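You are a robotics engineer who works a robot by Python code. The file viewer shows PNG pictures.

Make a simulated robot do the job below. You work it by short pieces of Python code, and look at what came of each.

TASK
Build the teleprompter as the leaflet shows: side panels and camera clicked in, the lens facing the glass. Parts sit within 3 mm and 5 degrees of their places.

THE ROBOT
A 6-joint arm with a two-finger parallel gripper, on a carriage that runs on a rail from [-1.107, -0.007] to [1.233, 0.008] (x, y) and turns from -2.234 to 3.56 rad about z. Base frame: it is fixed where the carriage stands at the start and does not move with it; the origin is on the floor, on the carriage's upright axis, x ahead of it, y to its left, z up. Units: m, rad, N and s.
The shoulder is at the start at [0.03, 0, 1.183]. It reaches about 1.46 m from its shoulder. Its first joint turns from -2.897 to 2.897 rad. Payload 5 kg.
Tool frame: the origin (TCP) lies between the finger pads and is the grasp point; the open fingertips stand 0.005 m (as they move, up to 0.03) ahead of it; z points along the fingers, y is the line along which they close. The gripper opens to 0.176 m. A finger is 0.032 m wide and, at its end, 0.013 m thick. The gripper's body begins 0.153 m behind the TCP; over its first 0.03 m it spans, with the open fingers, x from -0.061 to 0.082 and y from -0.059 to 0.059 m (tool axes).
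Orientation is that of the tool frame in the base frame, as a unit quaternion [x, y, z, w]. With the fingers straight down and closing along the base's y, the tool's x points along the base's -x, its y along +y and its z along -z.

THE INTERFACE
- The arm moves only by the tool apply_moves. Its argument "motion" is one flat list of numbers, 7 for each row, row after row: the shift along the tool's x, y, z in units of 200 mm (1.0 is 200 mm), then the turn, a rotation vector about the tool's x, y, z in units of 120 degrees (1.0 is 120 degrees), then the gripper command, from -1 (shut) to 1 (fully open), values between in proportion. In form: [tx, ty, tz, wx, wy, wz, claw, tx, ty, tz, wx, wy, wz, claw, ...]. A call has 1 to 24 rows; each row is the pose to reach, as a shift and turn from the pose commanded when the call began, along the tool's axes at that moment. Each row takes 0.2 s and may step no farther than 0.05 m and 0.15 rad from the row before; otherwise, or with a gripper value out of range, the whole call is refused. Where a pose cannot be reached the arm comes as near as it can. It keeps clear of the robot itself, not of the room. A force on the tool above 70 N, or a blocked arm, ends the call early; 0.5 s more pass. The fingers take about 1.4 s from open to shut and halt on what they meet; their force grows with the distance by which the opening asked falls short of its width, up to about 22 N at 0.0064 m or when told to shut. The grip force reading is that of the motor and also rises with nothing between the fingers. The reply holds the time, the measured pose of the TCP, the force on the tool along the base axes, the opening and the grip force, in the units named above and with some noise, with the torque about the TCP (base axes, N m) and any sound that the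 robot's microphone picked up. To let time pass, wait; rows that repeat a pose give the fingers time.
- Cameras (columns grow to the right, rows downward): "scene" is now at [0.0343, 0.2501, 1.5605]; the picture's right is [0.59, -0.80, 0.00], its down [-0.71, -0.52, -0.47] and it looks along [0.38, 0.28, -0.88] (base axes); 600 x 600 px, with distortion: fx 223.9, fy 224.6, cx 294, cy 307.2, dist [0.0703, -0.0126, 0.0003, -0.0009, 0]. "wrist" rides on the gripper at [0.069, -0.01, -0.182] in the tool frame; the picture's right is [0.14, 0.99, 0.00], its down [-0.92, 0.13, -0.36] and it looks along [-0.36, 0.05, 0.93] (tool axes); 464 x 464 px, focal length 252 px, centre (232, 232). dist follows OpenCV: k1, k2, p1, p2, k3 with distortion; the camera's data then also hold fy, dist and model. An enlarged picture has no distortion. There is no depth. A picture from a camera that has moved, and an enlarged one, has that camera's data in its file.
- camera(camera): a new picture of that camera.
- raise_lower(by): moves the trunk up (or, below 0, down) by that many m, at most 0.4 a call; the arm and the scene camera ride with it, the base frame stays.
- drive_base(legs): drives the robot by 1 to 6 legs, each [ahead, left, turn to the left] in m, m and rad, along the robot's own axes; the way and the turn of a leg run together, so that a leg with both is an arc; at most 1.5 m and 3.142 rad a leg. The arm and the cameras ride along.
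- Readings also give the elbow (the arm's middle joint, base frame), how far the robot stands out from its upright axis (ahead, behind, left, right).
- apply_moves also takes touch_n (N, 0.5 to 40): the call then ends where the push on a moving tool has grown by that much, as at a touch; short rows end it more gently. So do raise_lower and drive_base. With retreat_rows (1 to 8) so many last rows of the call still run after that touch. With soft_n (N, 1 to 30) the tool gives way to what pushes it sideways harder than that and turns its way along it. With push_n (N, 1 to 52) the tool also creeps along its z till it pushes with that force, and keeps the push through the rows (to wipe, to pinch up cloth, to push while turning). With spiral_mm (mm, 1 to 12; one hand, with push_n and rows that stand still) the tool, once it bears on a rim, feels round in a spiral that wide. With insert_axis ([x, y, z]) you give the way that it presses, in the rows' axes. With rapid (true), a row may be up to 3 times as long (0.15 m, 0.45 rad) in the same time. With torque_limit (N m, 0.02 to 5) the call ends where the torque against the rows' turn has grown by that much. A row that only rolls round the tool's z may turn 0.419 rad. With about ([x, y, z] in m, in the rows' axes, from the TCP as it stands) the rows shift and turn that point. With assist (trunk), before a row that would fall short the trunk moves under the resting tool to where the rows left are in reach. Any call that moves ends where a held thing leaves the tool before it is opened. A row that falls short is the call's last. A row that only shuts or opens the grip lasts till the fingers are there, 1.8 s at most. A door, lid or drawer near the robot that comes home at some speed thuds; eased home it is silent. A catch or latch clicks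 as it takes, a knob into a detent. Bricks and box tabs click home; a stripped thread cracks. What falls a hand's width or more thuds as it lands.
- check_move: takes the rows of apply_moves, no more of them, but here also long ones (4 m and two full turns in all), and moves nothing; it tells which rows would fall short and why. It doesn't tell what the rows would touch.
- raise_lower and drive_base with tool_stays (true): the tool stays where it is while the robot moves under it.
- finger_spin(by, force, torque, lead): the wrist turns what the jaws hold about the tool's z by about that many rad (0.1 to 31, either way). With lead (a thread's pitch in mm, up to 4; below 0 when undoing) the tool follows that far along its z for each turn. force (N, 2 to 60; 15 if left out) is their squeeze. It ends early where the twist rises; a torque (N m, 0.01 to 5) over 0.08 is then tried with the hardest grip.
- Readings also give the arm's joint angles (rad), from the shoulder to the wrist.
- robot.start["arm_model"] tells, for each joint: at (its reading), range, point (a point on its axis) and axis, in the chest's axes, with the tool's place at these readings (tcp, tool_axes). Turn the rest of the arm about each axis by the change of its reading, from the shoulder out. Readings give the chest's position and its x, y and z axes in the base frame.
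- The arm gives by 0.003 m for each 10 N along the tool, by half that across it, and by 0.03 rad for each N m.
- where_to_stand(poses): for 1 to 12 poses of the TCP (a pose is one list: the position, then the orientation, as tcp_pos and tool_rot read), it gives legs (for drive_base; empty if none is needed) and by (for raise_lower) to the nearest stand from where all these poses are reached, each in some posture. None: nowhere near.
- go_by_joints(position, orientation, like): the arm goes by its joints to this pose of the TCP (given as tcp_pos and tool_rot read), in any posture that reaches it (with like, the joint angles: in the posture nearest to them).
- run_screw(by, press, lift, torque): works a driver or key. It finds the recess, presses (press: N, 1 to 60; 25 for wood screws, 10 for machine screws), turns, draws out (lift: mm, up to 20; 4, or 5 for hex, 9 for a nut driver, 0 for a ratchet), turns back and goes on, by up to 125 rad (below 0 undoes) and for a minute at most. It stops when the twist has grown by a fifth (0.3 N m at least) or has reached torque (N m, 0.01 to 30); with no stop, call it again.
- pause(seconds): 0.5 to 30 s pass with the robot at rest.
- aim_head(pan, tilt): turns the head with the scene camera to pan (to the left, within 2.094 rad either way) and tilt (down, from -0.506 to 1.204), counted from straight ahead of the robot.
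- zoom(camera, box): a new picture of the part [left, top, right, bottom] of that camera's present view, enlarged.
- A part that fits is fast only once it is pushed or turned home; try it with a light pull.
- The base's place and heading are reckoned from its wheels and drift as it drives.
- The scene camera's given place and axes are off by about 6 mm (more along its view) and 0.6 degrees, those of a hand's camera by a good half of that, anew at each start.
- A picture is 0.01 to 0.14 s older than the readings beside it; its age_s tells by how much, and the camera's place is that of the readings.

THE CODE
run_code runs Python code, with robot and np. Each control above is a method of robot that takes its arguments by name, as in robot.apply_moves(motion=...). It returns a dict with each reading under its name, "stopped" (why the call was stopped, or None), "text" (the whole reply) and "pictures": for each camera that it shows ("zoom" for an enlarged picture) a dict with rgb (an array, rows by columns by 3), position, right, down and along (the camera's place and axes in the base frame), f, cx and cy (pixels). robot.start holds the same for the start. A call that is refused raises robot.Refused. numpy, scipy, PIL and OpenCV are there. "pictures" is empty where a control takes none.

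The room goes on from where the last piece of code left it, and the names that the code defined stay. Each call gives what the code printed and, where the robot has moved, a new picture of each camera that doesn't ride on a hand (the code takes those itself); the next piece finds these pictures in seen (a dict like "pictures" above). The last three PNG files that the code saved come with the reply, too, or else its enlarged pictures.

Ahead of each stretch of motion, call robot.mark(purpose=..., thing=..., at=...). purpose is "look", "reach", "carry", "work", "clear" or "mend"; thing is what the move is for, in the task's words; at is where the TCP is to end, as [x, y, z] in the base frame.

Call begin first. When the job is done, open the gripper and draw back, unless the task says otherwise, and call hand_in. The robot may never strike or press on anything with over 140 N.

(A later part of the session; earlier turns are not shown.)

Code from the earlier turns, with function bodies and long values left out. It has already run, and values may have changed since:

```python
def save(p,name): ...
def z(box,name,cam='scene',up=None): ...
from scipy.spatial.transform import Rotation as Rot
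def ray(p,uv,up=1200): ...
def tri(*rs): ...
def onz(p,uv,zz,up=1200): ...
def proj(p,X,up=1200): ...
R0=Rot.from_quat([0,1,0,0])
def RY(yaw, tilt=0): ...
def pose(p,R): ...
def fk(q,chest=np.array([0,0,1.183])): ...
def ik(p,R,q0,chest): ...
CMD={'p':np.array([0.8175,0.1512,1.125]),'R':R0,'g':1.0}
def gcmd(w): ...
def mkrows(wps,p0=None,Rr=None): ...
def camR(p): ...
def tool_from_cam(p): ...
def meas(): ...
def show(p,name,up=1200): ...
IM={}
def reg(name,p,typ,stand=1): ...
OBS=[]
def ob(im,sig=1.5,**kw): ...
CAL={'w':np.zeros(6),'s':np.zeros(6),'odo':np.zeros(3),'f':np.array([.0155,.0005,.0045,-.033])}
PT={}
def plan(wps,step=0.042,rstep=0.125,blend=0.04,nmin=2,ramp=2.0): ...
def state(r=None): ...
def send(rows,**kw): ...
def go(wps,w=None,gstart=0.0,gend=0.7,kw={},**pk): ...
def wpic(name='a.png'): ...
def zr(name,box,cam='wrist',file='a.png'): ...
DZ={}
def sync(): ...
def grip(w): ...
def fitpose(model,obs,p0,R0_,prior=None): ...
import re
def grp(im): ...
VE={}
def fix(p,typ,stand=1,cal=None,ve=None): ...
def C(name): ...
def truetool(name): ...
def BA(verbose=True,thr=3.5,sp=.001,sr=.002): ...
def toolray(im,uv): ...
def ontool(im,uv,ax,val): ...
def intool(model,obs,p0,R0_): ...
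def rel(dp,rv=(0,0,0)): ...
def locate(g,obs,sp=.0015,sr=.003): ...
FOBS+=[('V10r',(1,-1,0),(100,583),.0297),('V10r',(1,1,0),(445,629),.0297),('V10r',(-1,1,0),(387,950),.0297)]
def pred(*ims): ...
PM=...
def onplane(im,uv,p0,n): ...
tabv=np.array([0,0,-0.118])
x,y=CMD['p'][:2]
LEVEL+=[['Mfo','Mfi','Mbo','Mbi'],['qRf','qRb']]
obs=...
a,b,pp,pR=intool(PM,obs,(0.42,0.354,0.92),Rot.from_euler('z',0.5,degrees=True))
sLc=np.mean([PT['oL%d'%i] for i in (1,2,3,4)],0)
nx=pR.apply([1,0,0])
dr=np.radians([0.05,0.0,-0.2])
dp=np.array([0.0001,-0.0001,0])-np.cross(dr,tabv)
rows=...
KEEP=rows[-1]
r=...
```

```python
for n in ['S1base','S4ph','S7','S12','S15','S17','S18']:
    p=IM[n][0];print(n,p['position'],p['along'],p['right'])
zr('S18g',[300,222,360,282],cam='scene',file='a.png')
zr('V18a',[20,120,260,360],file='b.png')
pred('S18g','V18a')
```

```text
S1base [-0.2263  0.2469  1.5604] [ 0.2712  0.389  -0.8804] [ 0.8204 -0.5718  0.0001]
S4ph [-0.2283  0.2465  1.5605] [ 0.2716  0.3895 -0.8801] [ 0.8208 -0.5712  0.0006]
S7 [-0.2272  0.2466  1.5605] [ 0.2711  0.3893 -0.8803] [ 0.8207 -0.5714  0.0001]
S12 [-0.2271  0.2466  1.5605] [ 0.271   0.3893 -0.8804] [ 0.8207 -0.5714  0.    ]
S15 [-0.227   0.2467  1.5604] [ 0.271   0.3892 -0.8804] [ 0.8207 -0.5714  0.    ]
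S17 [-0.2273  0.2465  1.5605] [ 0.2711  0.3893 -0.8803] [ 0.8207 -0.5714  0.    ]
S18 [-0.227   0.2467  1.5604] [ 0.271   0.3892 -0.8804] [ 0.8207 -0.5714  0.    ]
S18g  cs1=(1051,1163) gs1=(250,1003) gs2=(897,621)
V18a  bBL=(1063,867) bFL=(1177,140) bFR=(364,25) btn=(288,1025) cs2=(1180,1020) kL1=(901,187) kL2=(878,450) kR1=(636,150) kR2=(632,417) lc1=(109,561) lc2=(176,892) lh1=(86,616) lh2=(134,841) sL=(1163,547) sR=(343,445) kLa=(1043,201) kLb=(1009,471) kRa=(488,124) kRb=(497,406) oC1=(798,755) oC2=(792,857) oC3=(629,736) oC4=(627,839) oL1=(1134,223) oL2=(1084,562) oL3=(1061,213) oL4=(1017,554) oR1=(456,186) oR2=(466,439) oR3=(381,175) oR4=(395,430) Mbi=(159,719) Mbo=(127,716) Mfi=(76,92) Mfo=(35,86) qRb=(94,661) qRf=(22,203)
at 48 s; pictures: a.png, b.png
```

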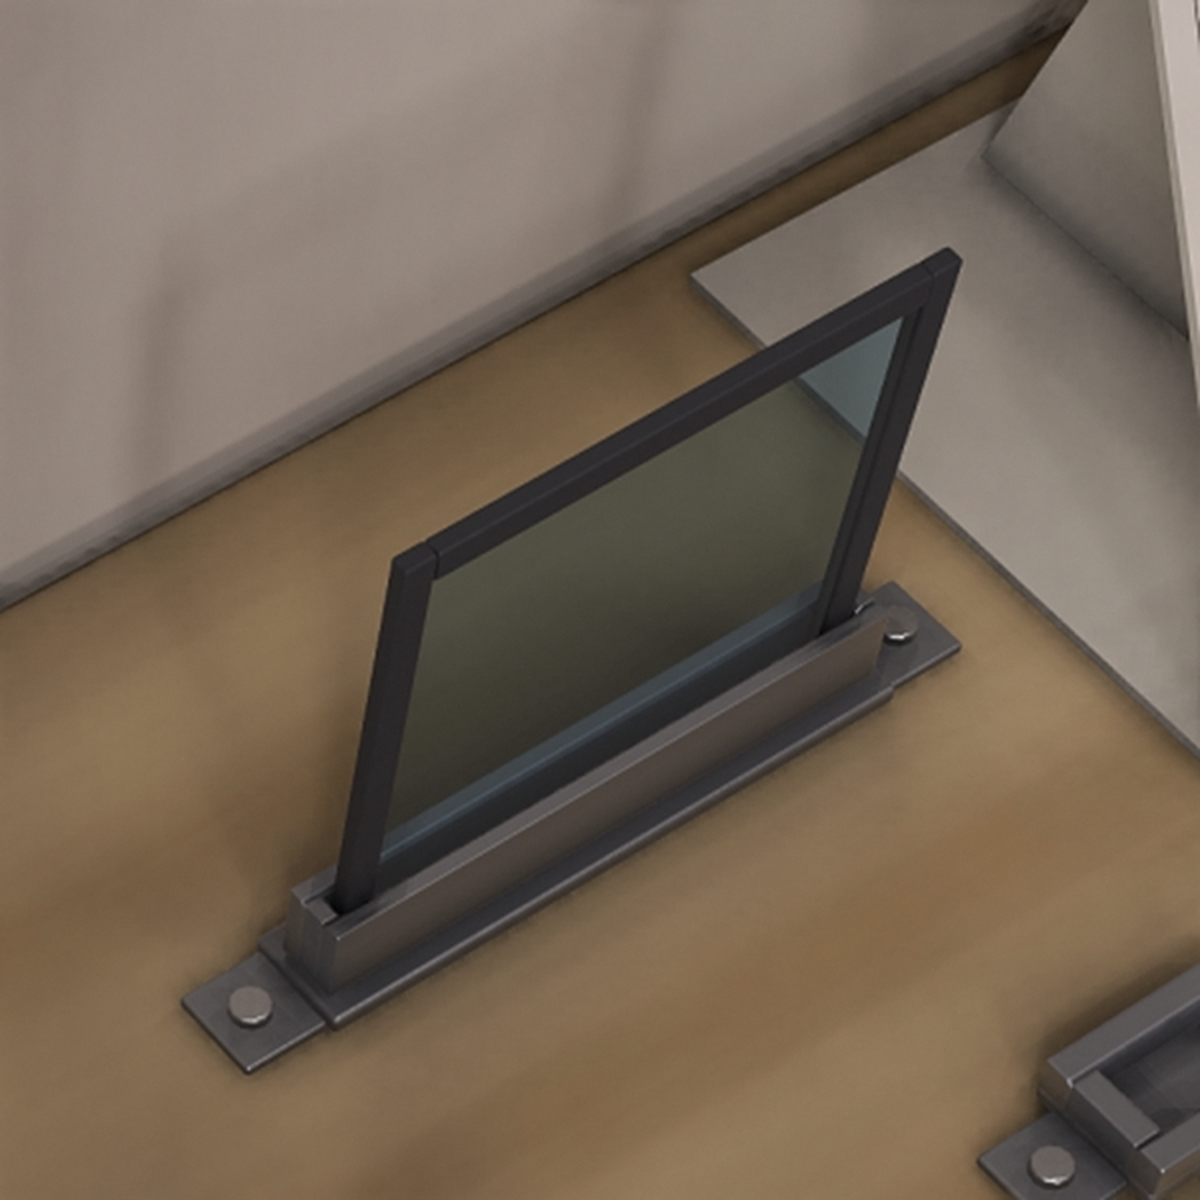

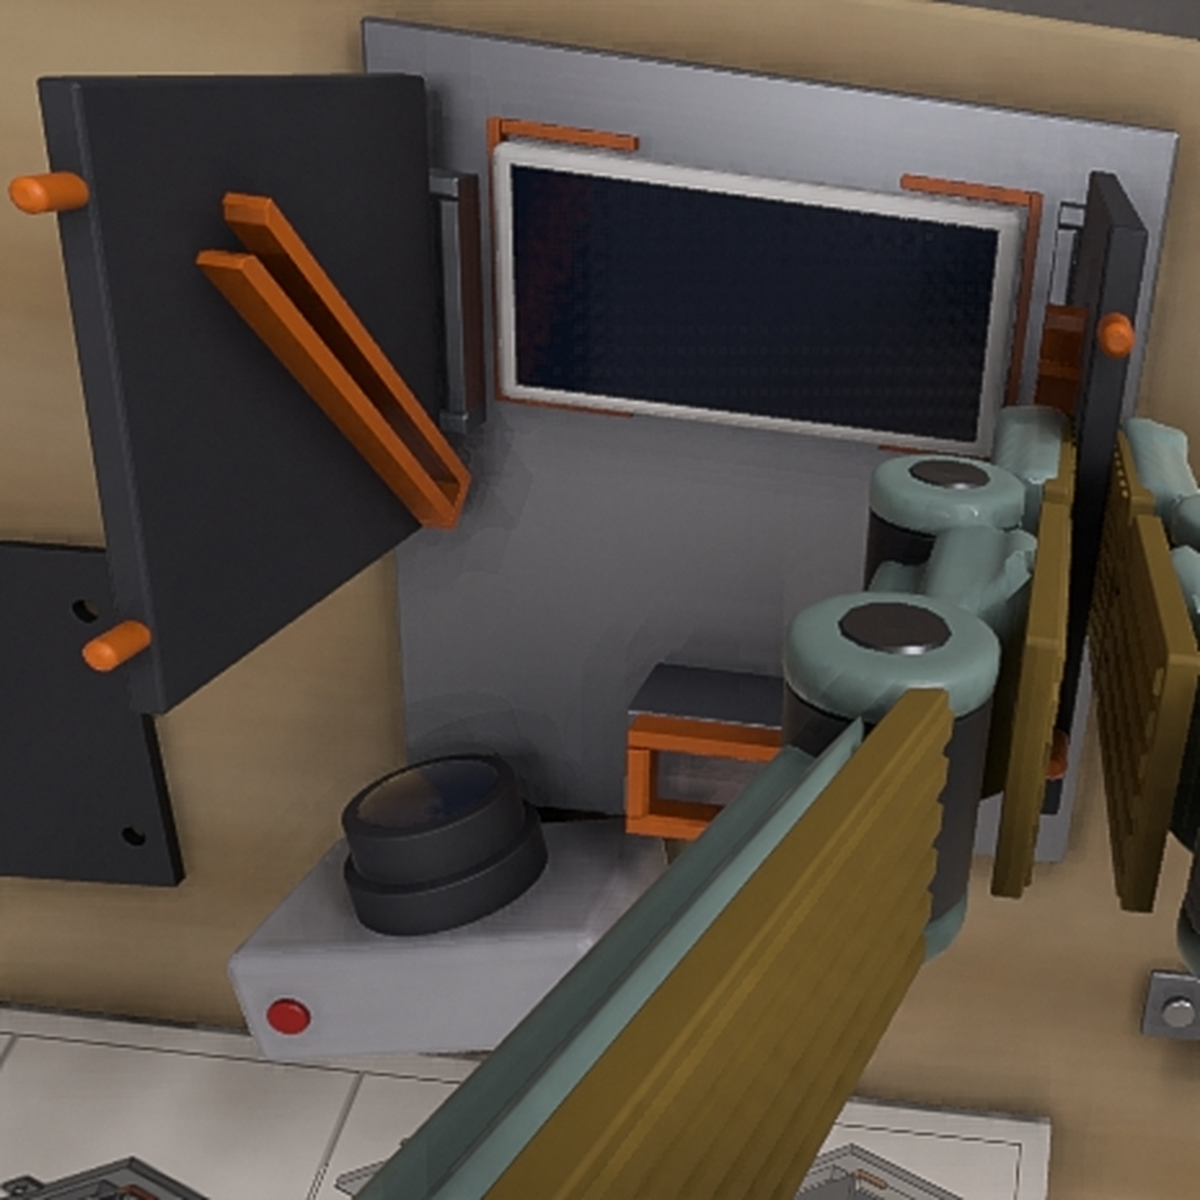

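```python
ob('V18a',bFL=(1179,133),bFR=(363,18),btn=(288,1016),cs2=(1178,1012),kL1=(902,181),kR1=(638,143),kLa=(1043,194),kRa=(488,117),lh1=(85,610),lh2=(133,835),oC4=(626,832),bBL=(1062,861),
   qRf=(24,195),qRb=(96,655),Mfo=(38,77),Mfi=(78,84),Mbo=(131,711),Mbi=(163,713))
ob('S18g',gs1=(251,1002),gs2=(899,621),cs1=(1052,1164),g1=(407,571),g2=(962,261),g3=(393,559),g4=(948,246),sig=2)
ob('S0glass',g1=(207,577),g2=(580,212),g3=(193,568),g4=(567,204),sig=2)
ob('S18',bBL=(75,480),bFL=(677,1022),bFR=(1147,657),sL=(324,769),rsR=(239,985),lh1=(853,138))
LEVEL+=[['g1','g2','g3','g4']]
EXTRA=[lambda P,cal,dz:[(P['qRf'][0]+P['qRb'][0])/2/.0005-np.mean([P['oR%d'%i][0] for i in(1,2,3,4)])/.0005,
  (P['bFR'][2]-0.008-(0.809-(cal['f'][2]+dz[.0801]+0.001)))/.0008]]
def BA(verbose=True,thr=3.5,sp=.001,sr=.002,nfev=30):
    names=sorted({o[1] for o in OBS})
    for n in names:
        if n not in PT:
            rs=[ray(C(o[0]),o[2]) for o in OBS if o[1]==n]
            PT[n]=tri(*rs)[0] if len({tuple(r[0].round(2)) for r in rs})>1 else rs[0][0]+rs[0][1]*(0.785-rs[0][0][2])/rs[0][1][2]
    ix={n:i for i,n in enumerate(names)}
    ws=sorted({o[3] for o in FOBS}-{.1763});nw=len(ws);N1=19+nw
    ims=sorted({o[0] for o in OBS});gs=sorted({grp(i) for i in ims});N0=N1+6*len(gs)
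    byim={im:[o for o in OBS if o[0]==im] for im in ims}
    bi={im:([ix[o[1]] for o in byim[im]],np.array([o[2] for o in byim[im]]),np.array([o[3] for o in byim[im]])[:,None]) for im in ims}
    fims={o[0] for o in FOBS};tools={im:tool_from_cam(IM[im][0]) for im in fims};tools={k:(v[0],v[1].as_matrix()) for k,v in tools.items()}
    def unpack(x): return {'w':x[:6],'s':x[6:12],'odo':x[12:15],'f':x[15:19]},dict(zip(ws,x[19:N1])),dict(zip(gs,x[N1:N0].reshape(-1,6))),x[N0:].reshape(-1,3)
    def res(x,det=False):
        cal,dz,ve,P=unpack(x);out=[];lab=[]
        for im in ims:
            e=proj(fix(*IM[im],cal=cal,ve=ve[grp(im)]),P[bi[im][0]])-bi[im][1]
            out.append((e/bi[im][2]).ravel())
            if det: lab+=[(im,o[1],ee) for o,ee in zip(byim[im],e)]
        cs={im:fix(*IM[im],cal=cal) for im in fims}
        for im,(sx,sy,k),uv,w in FOBS:
            tp,tR=tools[im];f=cal['f']
            e=proj(cs[im],tp+tR@np.array([sx*f[0],sy*(w/2+f[1]),f[2+k]+dz.get(w,0)]))-uv
            out.append(e/6)
        for g in LEVEL:
            zz=np.array([P[ix[n],2] for n in g if n in ix]);out.append((zz-zz.mean())/0.0002)
        out+=[cal['w']/[.002,.002,.003,.004,.004,.004],cal['s']/[.004,.004,.008,.008,.008,.008],cal['odo']/[.003,.002,.005],(cal['f']-[.0155,.0008,.0045,-.033])/[.0007,.001,.0007,.02]]
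        out+=[ve[g]/([sp,sp,sp,sr,sr,sr] if g[0]!='S' else [.0003]*3+[.0006]*3) for g in gs]
        Pd=dict(zip(names,P));out+=[np.array(f(Pd,cal,dz)) for f in EXTRA]
        return lab if det else np.concatenate(out)
    x0=np.r_[CAL['w'],CAL['s'],CAL['odo'],CAL['f'],[DZ.get(w,.02) for w in ws],np.concatenate([VE.get(g,np.zeros(6)) for g in gs]),np.array([PT[n] for n in names]).ravel()]
    x=x0.copy()
    for it in range(4):   # reweighted Gauss-Newton
        r0=res(x);J=np.array([(res(x+1e-6*e)-r0)/1e-6 for e in np.eye(len(x))]).T
        wt=(1+(r0/2.5)**2)**-.25;H=(J*wt[:,None]**2).T@J;dx=-np.linalg.solve(H+1e-3*np.eye(len(x)),J.T@(wt**2*r0));x=x+dx
    cal,dz,ve,P=unpack(x);CAL.update(cal);DZ.update(dz);VE.update(ve)
    for n in names: PT[n]=P[ix[n]]
    sd=np.sqrt(np.diag(np.linalg.pinv(H)))
    print('rms',np.sqrt(np.mean(res(x)**2)),'last step',abs(dx).max(),{k:(1000*v).round(2) for k,v in CAL.items()},DZ,'extra',res(x)[-2:])
    for g in gs:
        if g[0]!='S': print(g,(1000*VE[g]).round(1),end='; ')
    print()
    for l in res(x,True):
        if np.linalg.norm(l[2])>thr: print('  res',l)
    for n in names:
        if verbose is True or (verbose and re.match(verbose,n)): print(n,PT[n],(1000*sd[N0+3*ix[n]:N0+3+3*ix[n]]).round(1))
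BA('oR|oL|q|M|g|s|b',thr=6)
```

```text
rms 0.637470497566442 last step 2.778109591217192e-06 {'w': array([-2.37, -1.6 ,  1.43, -1.1 , -1.07,  2.56]), 's': array([ 0.38, 10.09, -2.98,  4.03,  8.01,  2.87]), 'odo': array([-0.03,  0.39, -0.72]), 'f': array([ 15.69,   0.84,   4.27, -38.  ])} {0.0801: np.float64(0.023883367893141674), 0.0297: np.float64(0.02369198473325142)} extra [ 0.6735 -0.7366]
V1 [ 1.5 -0.2  0.4 -1.4 -0.8  0.6]; V10 [ 0.4 -0.3 -0.   0.4  1.1  0.8]; V12 [-0.8  1.8  0.6 -0.4 -0.4 -1.3]; V17 [ 0.8  0.2  0.3 -0.2 -0.3  0.7]; V18 [-0.6  1.2  0.8  1.9  0.9  1.1]; V2 [ 0.5  0.4 -0.1  1.  -0.5 -1.2]; V3 [-0.6 -0.9  0.  -0.   0.2  0. ]; V4 [-0.8 -1.2 -0.4  0.1  0.2 -0.3]; V7 [ 0.2 -1.2  0.1  0.  -1.1  0.4]; W [ 0.   0.7 -0.5 -0.5 -0.4 -0.5]; 
  res ('S0base', 'oL1', array([6.2074, 1.3604]))
  res ('S0base', 'oC1', array([3.6128, 5.4945]))
  res ('S1base', 'oR2', array([ 0.8077, -7.0823]))
  res ('S1base', 'oC1', array([ 7.9144, -0.3417]))
Mbi [0.567  0.4041 0.9038] [0.6 0.5 1. ]
Mbo [0.5721 0.4045 0.9037] [0.6 0.5 1. ]
Mfi [0.5674 0.3053 0.9038] [0.6 0.4 1. ]
Mfo [0.5728 0.3052 0.9038] [0.6 0.4 1. ]
bBL [0.4028 0.4921 0.7871] [0.5 0.5 1. ]
bFL [0.4047 0.294  0.7872] [0.4 0.4 1. ]
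bFR [0.5868 0.2955 0.7873] [0.4 0.4 0.9]
btn [0.5883 0.5228 0.8452] [0.4 0.5 0.9]
g1 [0.1973 0.6666 0.9078] [1.  1.1 1.4]
g2 [0.3387 0.6672 0.9078] [1.  1.1 1.4]
g3 [0.1971 0.6708 0.9078] [1.  1.1 1.4]
g4 [0.339  0.6718 0.9078] [1.  1.1 1.4]
gs1 [0.1756 0.6713 0.7849] [0.8 0.9 1. ]
gs2 [0.3597 0.6727 0.785 ] [0.7 0.8 1. ]
oL1 [0.4125 0.3123 0.7996] [0.4 0.4 1. ]
oL2 [0.4116 0.3945 0.7995] [0.4 0.4 1. ]
oL3 [0.4289 0.3124 0.7996] [0.4 0.4 1. ]
oL4 [0.4282 0.3946 0.7995] [0.4 0.4 1. ]
oR1 [0.5621 0.3256 0.7996] [0.4 0.4 1. ]
oR2 [0.5618 0.3838 0.7994] [0.4 0.4 1. ]
oR3 [0.5785 0.3256 0.7996] [0.4 0.4 1. ]
oR4 [0.5781 0.3841 0.7996] [0.4 0.4 1. ]
qRb [0.5702 0.3897 0.9119] [0.5 0.5 1. ]
qRf [0.5707 0.3199 0.9119] [0.5 0.4 1. ]
sL [0.3908 0.3932 0.7849] [0.4 0.4 1. ]
sR [0.5986 0.3949 0.7849] [0.4 0.4 1. ]
at 48 s; pictures: none, as the robot has not moved
```

```python
CMD['R']=Rot.from_rotvec([-.001,.003,0])*CMD['R'];CMD['p']=np.array([0.4204,0.3535,0.9108])
robot.mark(purpose='clear',thing='left side panel',at=[0.4204,0.3535,0.95])
r=send([(*rel((0,0,-0.001)),gcmd(0.012)),(*rel((0,0,-0.001)),gcmd(0.024))])
robot.mark(purpose='reach',thing='glass',at=[0.268,0.6705,0.911])
x,y=CMD['p'][:2]
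r=go([((x,y,0.965),CMD['R']),((0.40,0.39,0.975),RY(80)),((0.268,0.6705,0.975),RY(2)),((0.268,0.6705,0.955),RY(0.45)),((0.268,0.6705,0.911),RY(0.45))],blend=0.025,ramp=2.5)
print(r['tcp_pos'])
wpic()
zr('V19r',[150,60,330,240],file='b.png');zr('S19',[295,205,375,285],cam='scene',file='c.png');
pred('V19r','S19')
```

```text
stopped: None | t 48.4 F [-0.2, 0.6, -0.5] T [0.03, -0.03, 0.03] w 0.0239 gf 0.1 q [-0.215, 0.682, 0.0, 2.059, 0.003, 0.405, -1.038]
   ["joints allow a turn about the tool's z of: [4.014, -1.92]"]
  tcp [0.4208 0.352  0.9088] err mm [ 0.41 -1.54 -0.97] rot err mrad [-1.  -0.2  0.9]
stopped: None | t 52.3 F [-0.2, -0.4, -0.1] T [0.07, -0.04, 0.02] w 0.0239 gf 0.1 q [-0.679, 0.78, 0.0, 1.782, 0.003, 0.579, 0.995]
   ["joints allow a turn about the tool's z of: [1.92, -4.014]"]
  tcp [0.2672 0.671  0.9109] err mm [-0.83  0.49 -0.08] rot err mrad [0.5 0.9 0.8]
[0.2678, 0.6714, 0.9113]
V19r  gs1=(649,362) g1=(637,498) g3=(678,502)
S19  cs1=(865,1125) cs2=(1052,1004) gs1=(264,1005) gs2=(749,719) g1=(381,681) g2=(798,448) g3=(370,671) g4=(787,437)
at 52 s; pictures: scene, a.png, b.png, c.png
```

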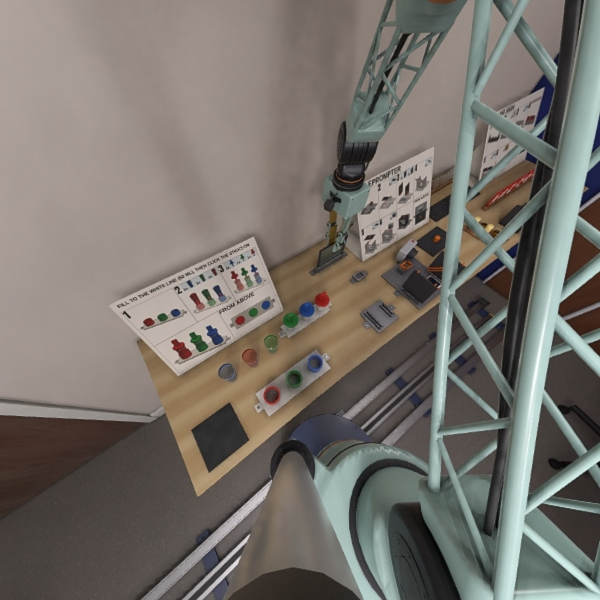

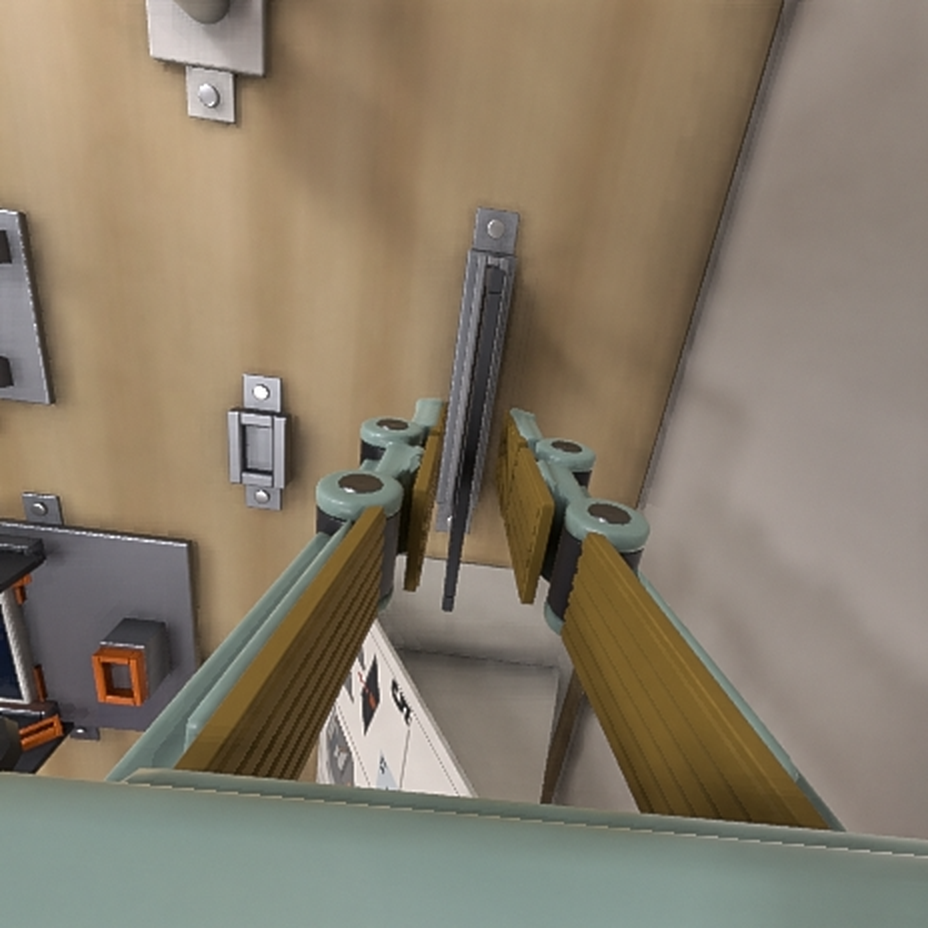

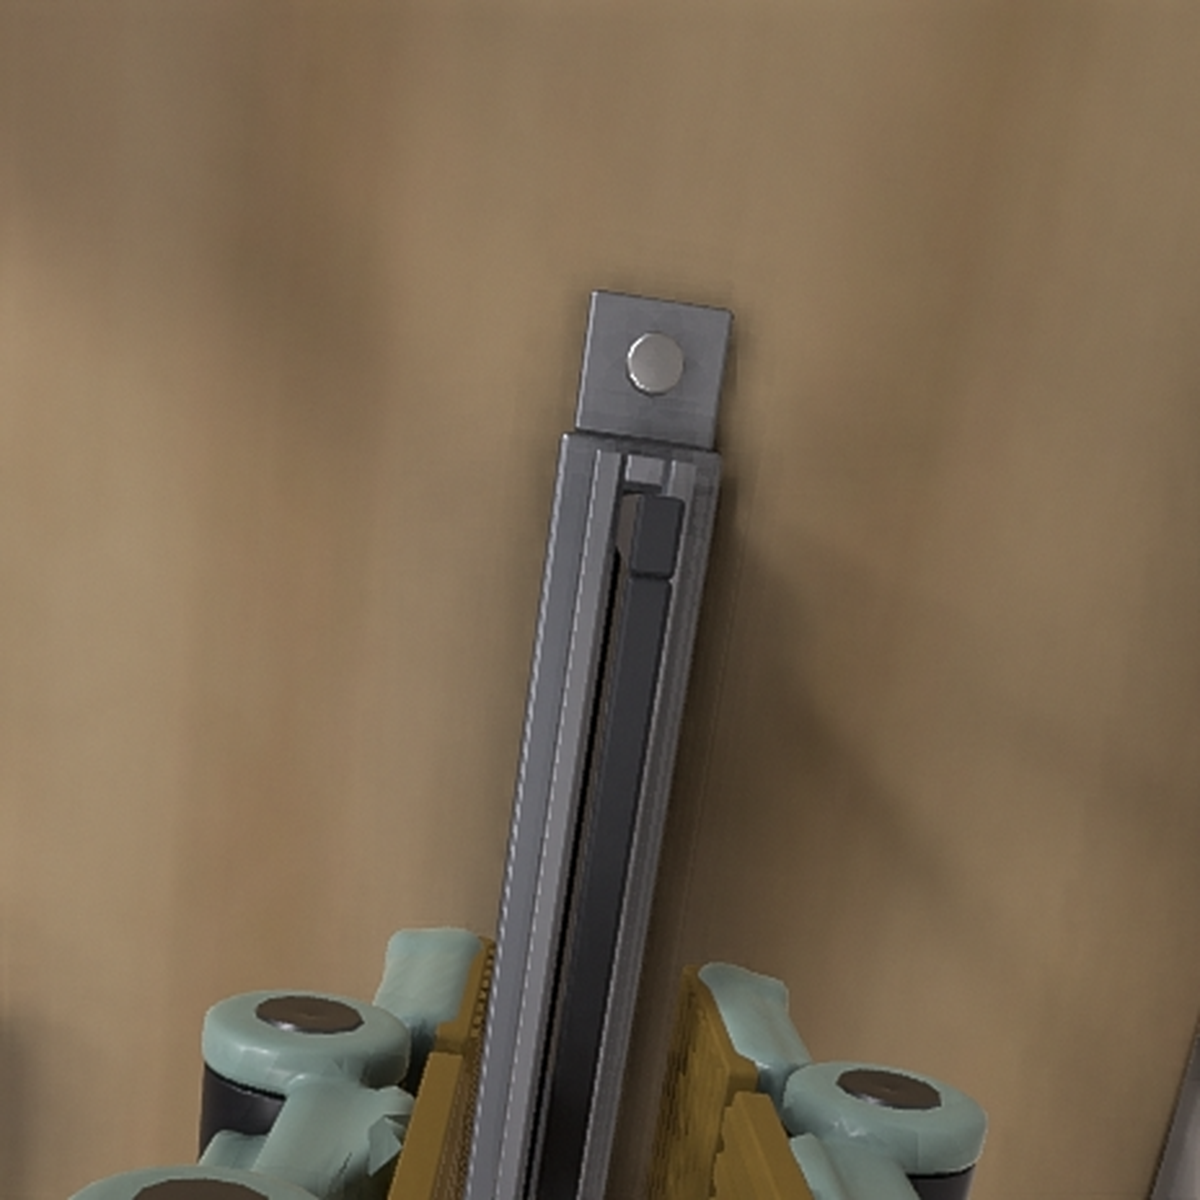

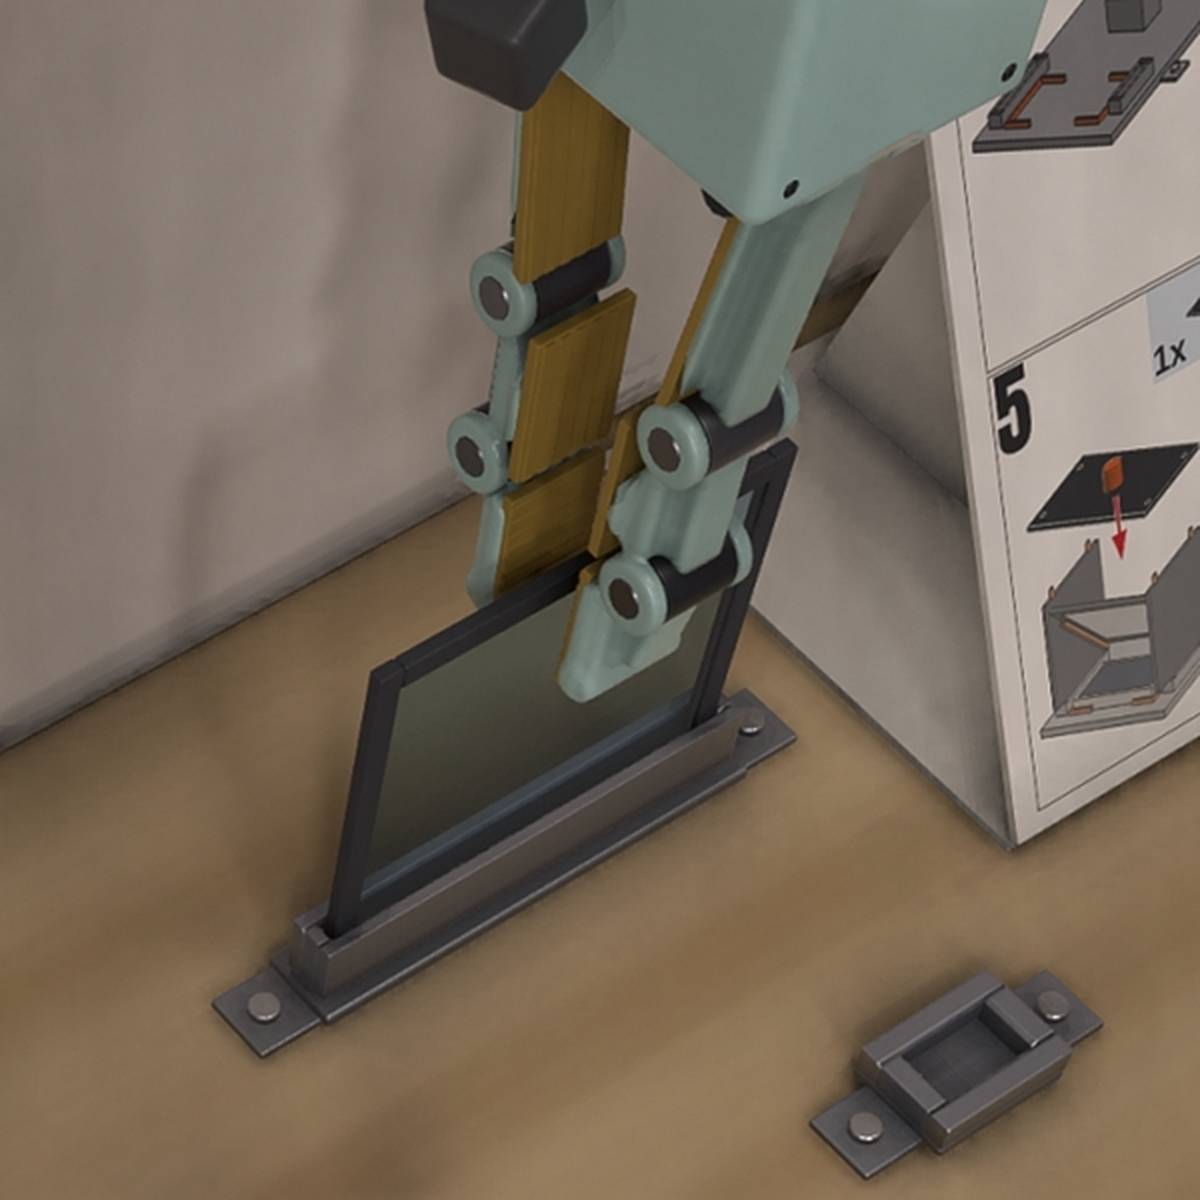

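```python
zr('V19f',[180,230,270,320],file='a.png');zr('V19b',[0,180,200,380],file='b.png')
pred('V19f','V19b')
```

```text
V19f  gs2=(612,416) g2=(533,999) g4=(602,1011)
V19b  bBL=(554,556) cs1=(776,98) cs2=(780,413) kL2=(56,731) kR2=(98,927) sL=(109,450) sR=(236,1123) kLb=(36,616) kRb=(125,1024) oC1=(268,889) oC2=(401,903) oC3=(290,1026) oC4=(418,1040) oL2=(77,563) oL4=(90,627) oR2=(133,1063) oR4=(143,1110)
at 52 s; pictures: a.png, b.png
```

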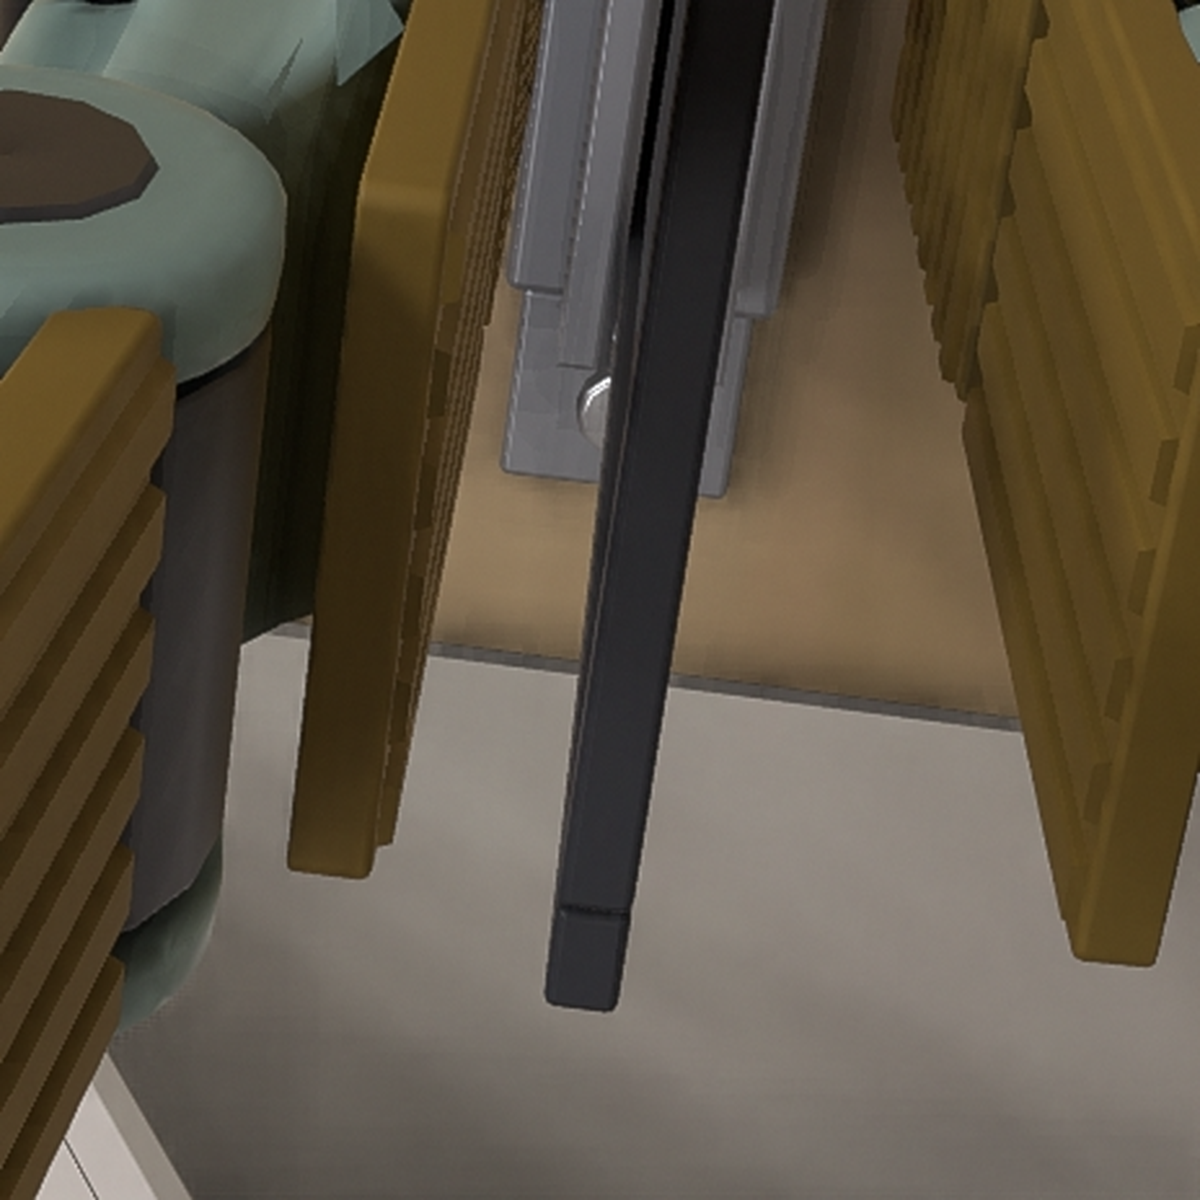

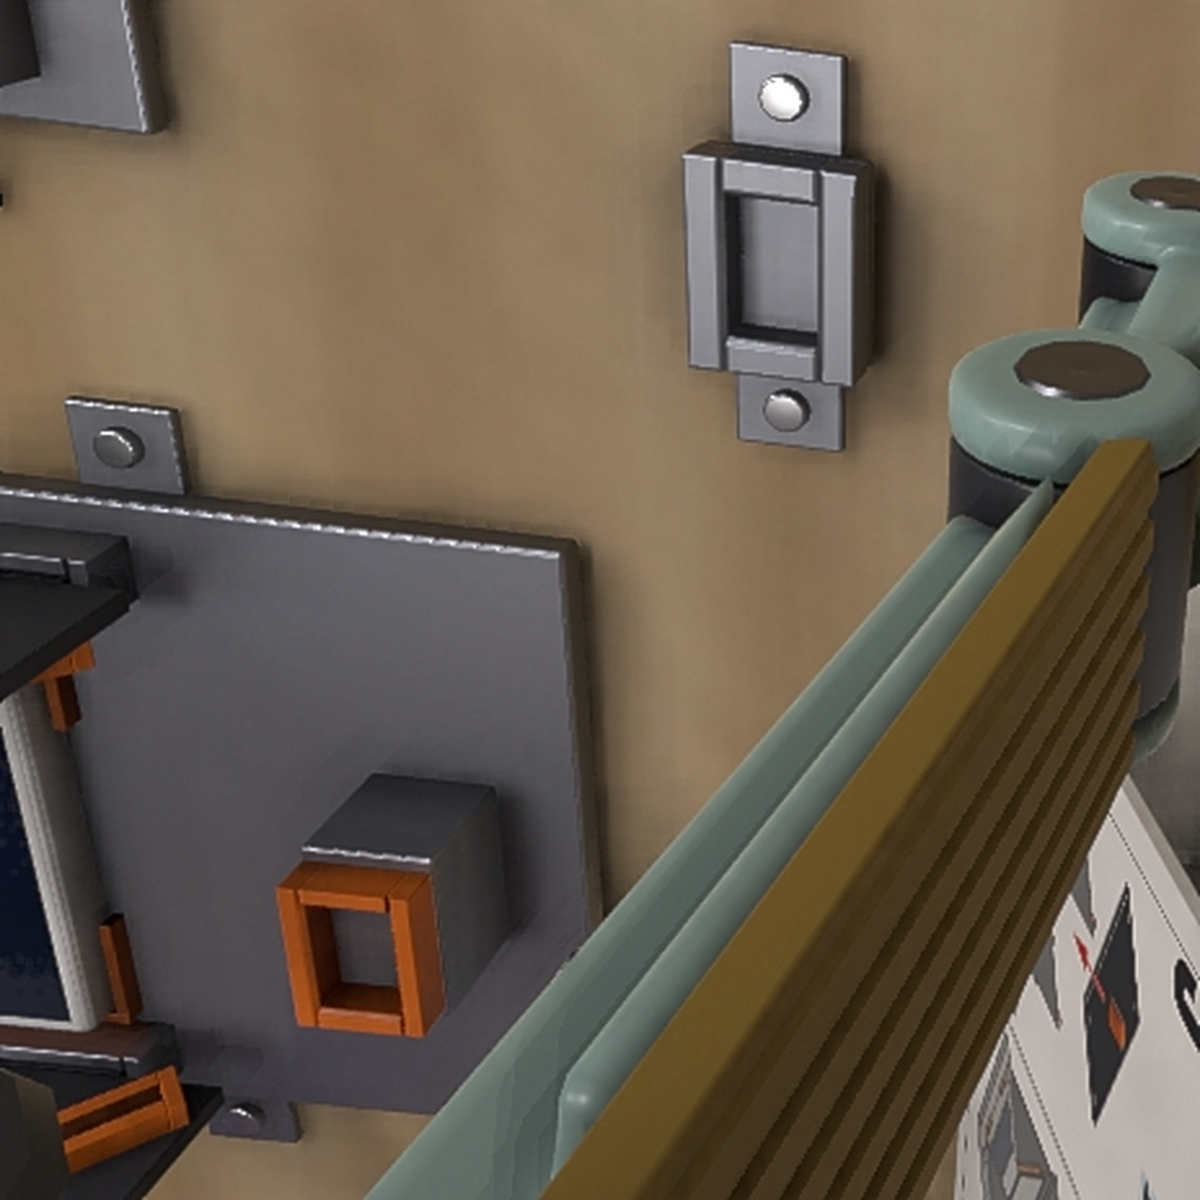

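```python
ob('V19b',bBL=(561,553),cs1=(784,98),cs2=(787,411),sL=(116,448),oC1=(276,887),oC2=(409,901),oC3=(297,1025),oC4=(426,1038))
ob('V19r',gs1=(656,363),g1=(639,495),g3=(685,500))
ob('V19f',g2=(544,1004),g4=(617,1012),sig=2.5)
ob('S19',cs1=(866,1125),cs2=(1052,1004),gs1=(264,1005),gs2=(750,719),g1=(382,682),g2=(798,448),g3=(370,672),g4=(787,437))
BA('g',thr=6)
print(truetool('V19r')[0],(truetool('V19r')[1]*R0.inv()).as_rotvec(degrees=True))
c=C('V19r');print('slot',onz(c,(627,457),0.806),onz(c,(664,461),0.806),onz(c,(598,450),0.806),onz(c,(696,464),0.806))
```

```text
rms 0.6294576608225994 last step 2.695305717860247e-07 {'w': array([-2.29, -1.66,  1.4 , -1.44, -1.44,  2.78]), 's': array([ 0.04, 10.28, -3.17,  4.46,  8.  ,  3.26]), 'odo': array([-0.01,  0.25, -0.69]), 'f': array([ 15.69,   0.86,   4.27, -38.01])} {0.0801: np.float64(0.023928018435864378), 0.0297: np.float64(0.0236475571988747)} extra [ 0.6401 -0.9051]
V1 [ 1.5 -0.1  0.5 -1.2 -0.5  0.6]; V10 [ 0.3 -0.1 -0.1  0.4  1.   0.8]; V12 [-0.7  1.8  0.6 -0.5 -0.3 -1.3]; V17 [ 0.7  0.3  0.2 -0.2 -0.2  0.7]; V18 [-0.6  1.3  0.7  1.9  1.   1.2]; V19 [-0.1 -0.7  0.1 -1.2 -0.9 -0.3]; V2 [ 0.6  0.5 -0.1  1.1 -0.5 -1.2]; V3 [-0.5 -0.9  0.   0.1  0.2 -0. ]; V4 [-0.8 -1.1 -0.4  0.2  0.2 -0.3]; V7 [ 0.2 -1.   0.   0.3 -1.   0.4]; W [-0.   0.7 -0.4 -0.2 -0.3 -0.5]; 
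  res ('S0base', 'oL1', array([6.208 , 1.3495]))
  res ('S0base', 'oC1', array([3.5618, 5.4816]))
  res ('S1base', 'oR2', array([ 0.7995, -7.0898]))
  res ('S1base', 'oC1', array([ 7.8357, -0.3375]))
g1 [0.197  0.6662 0.9083] [0.7 0.7 1. ]
g2 [0.3387 0.6672 0.9082] [0.6 0.6 1. ]
g3 [0.1968 0.6708 0.9082] [0.7 0.7 1. ]
g4 [0.3388 0.672  0.9082] [0.6 0.6 1. ]
gs1 [0.1757 0.6718 0.7848] [0.7 0.7 0.9]
gs2 [0.3598 0.673  0.7849] [0.6 0.7 0.9]
[0.2671 0.6703 0.911 ] [-0.0433  0.0012  0.4741]
slot [0.1911 0.6684 0.806 ] [0.1909 0.6743 0.806 ] [0.1908 0.6638 0.806 ] [0.1906 0.6793 0.806 ]
at 52 s; pictures: none, as the robot has not moved
```

```python
r=send([(*rel((0.0007,0.0012,0)),gcmd(0.014))])
r=grip(0)
zr('V20r',[190,100,300,210],file='a.png');zr('V20f',[180,230,270,320],file='b.png');zr('S20',[295,205,375,285],cam='scene',file='c.png');
print(robot.check_move(motion=mkrows([((0.268,0.6715,1.0),RY(0.45),-1),((0.33,0.45,1.06),RY(0.45,20),-1),((0.495,0.22,0.99),RY(0.45,45),-1),((0.495,0.31,0.895),RY(0.45,45),-1)]))['text'])
```

```text
stopped: None | t 53.0 F [-0.7, -0.2, 0.7] T [0.01, 0.0, 0.0] w 0.014 gf 0.0 q [-0.681, 0.78, 0.0, 1.778, 0.003, 0.581, 0.995]
   ["joints allow a turn about the tool's z of: [1.92, -4.014]"]
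  tcp [0.2689 0.6731 0.9112] err mm [0.23 1.45 0.21] rot err mrad [0.8 1.1 0.7]
stopped: None | t 53.8 F [-0.1, -0.1, 0.2] T [-0.03, -0.01, 0.03] w 0.005 gf 19.7 q [-0.679, 0.78, 0.0, 1.778, 0.003, 0.581, 0.995]
   ['mean force: [-0.37, -0.11, -0.08]', "joints allow a turn about the tool's z of: [1.92, -4.014]"]
  tcp [0.2693 0.6729 0.9111] err mm [0.59 1.23 0.09] rot err mrad [0.7 1.3 0.7]
every row is in reach
at 54 s; pictures: scene, a.png, b.png, c.png
```

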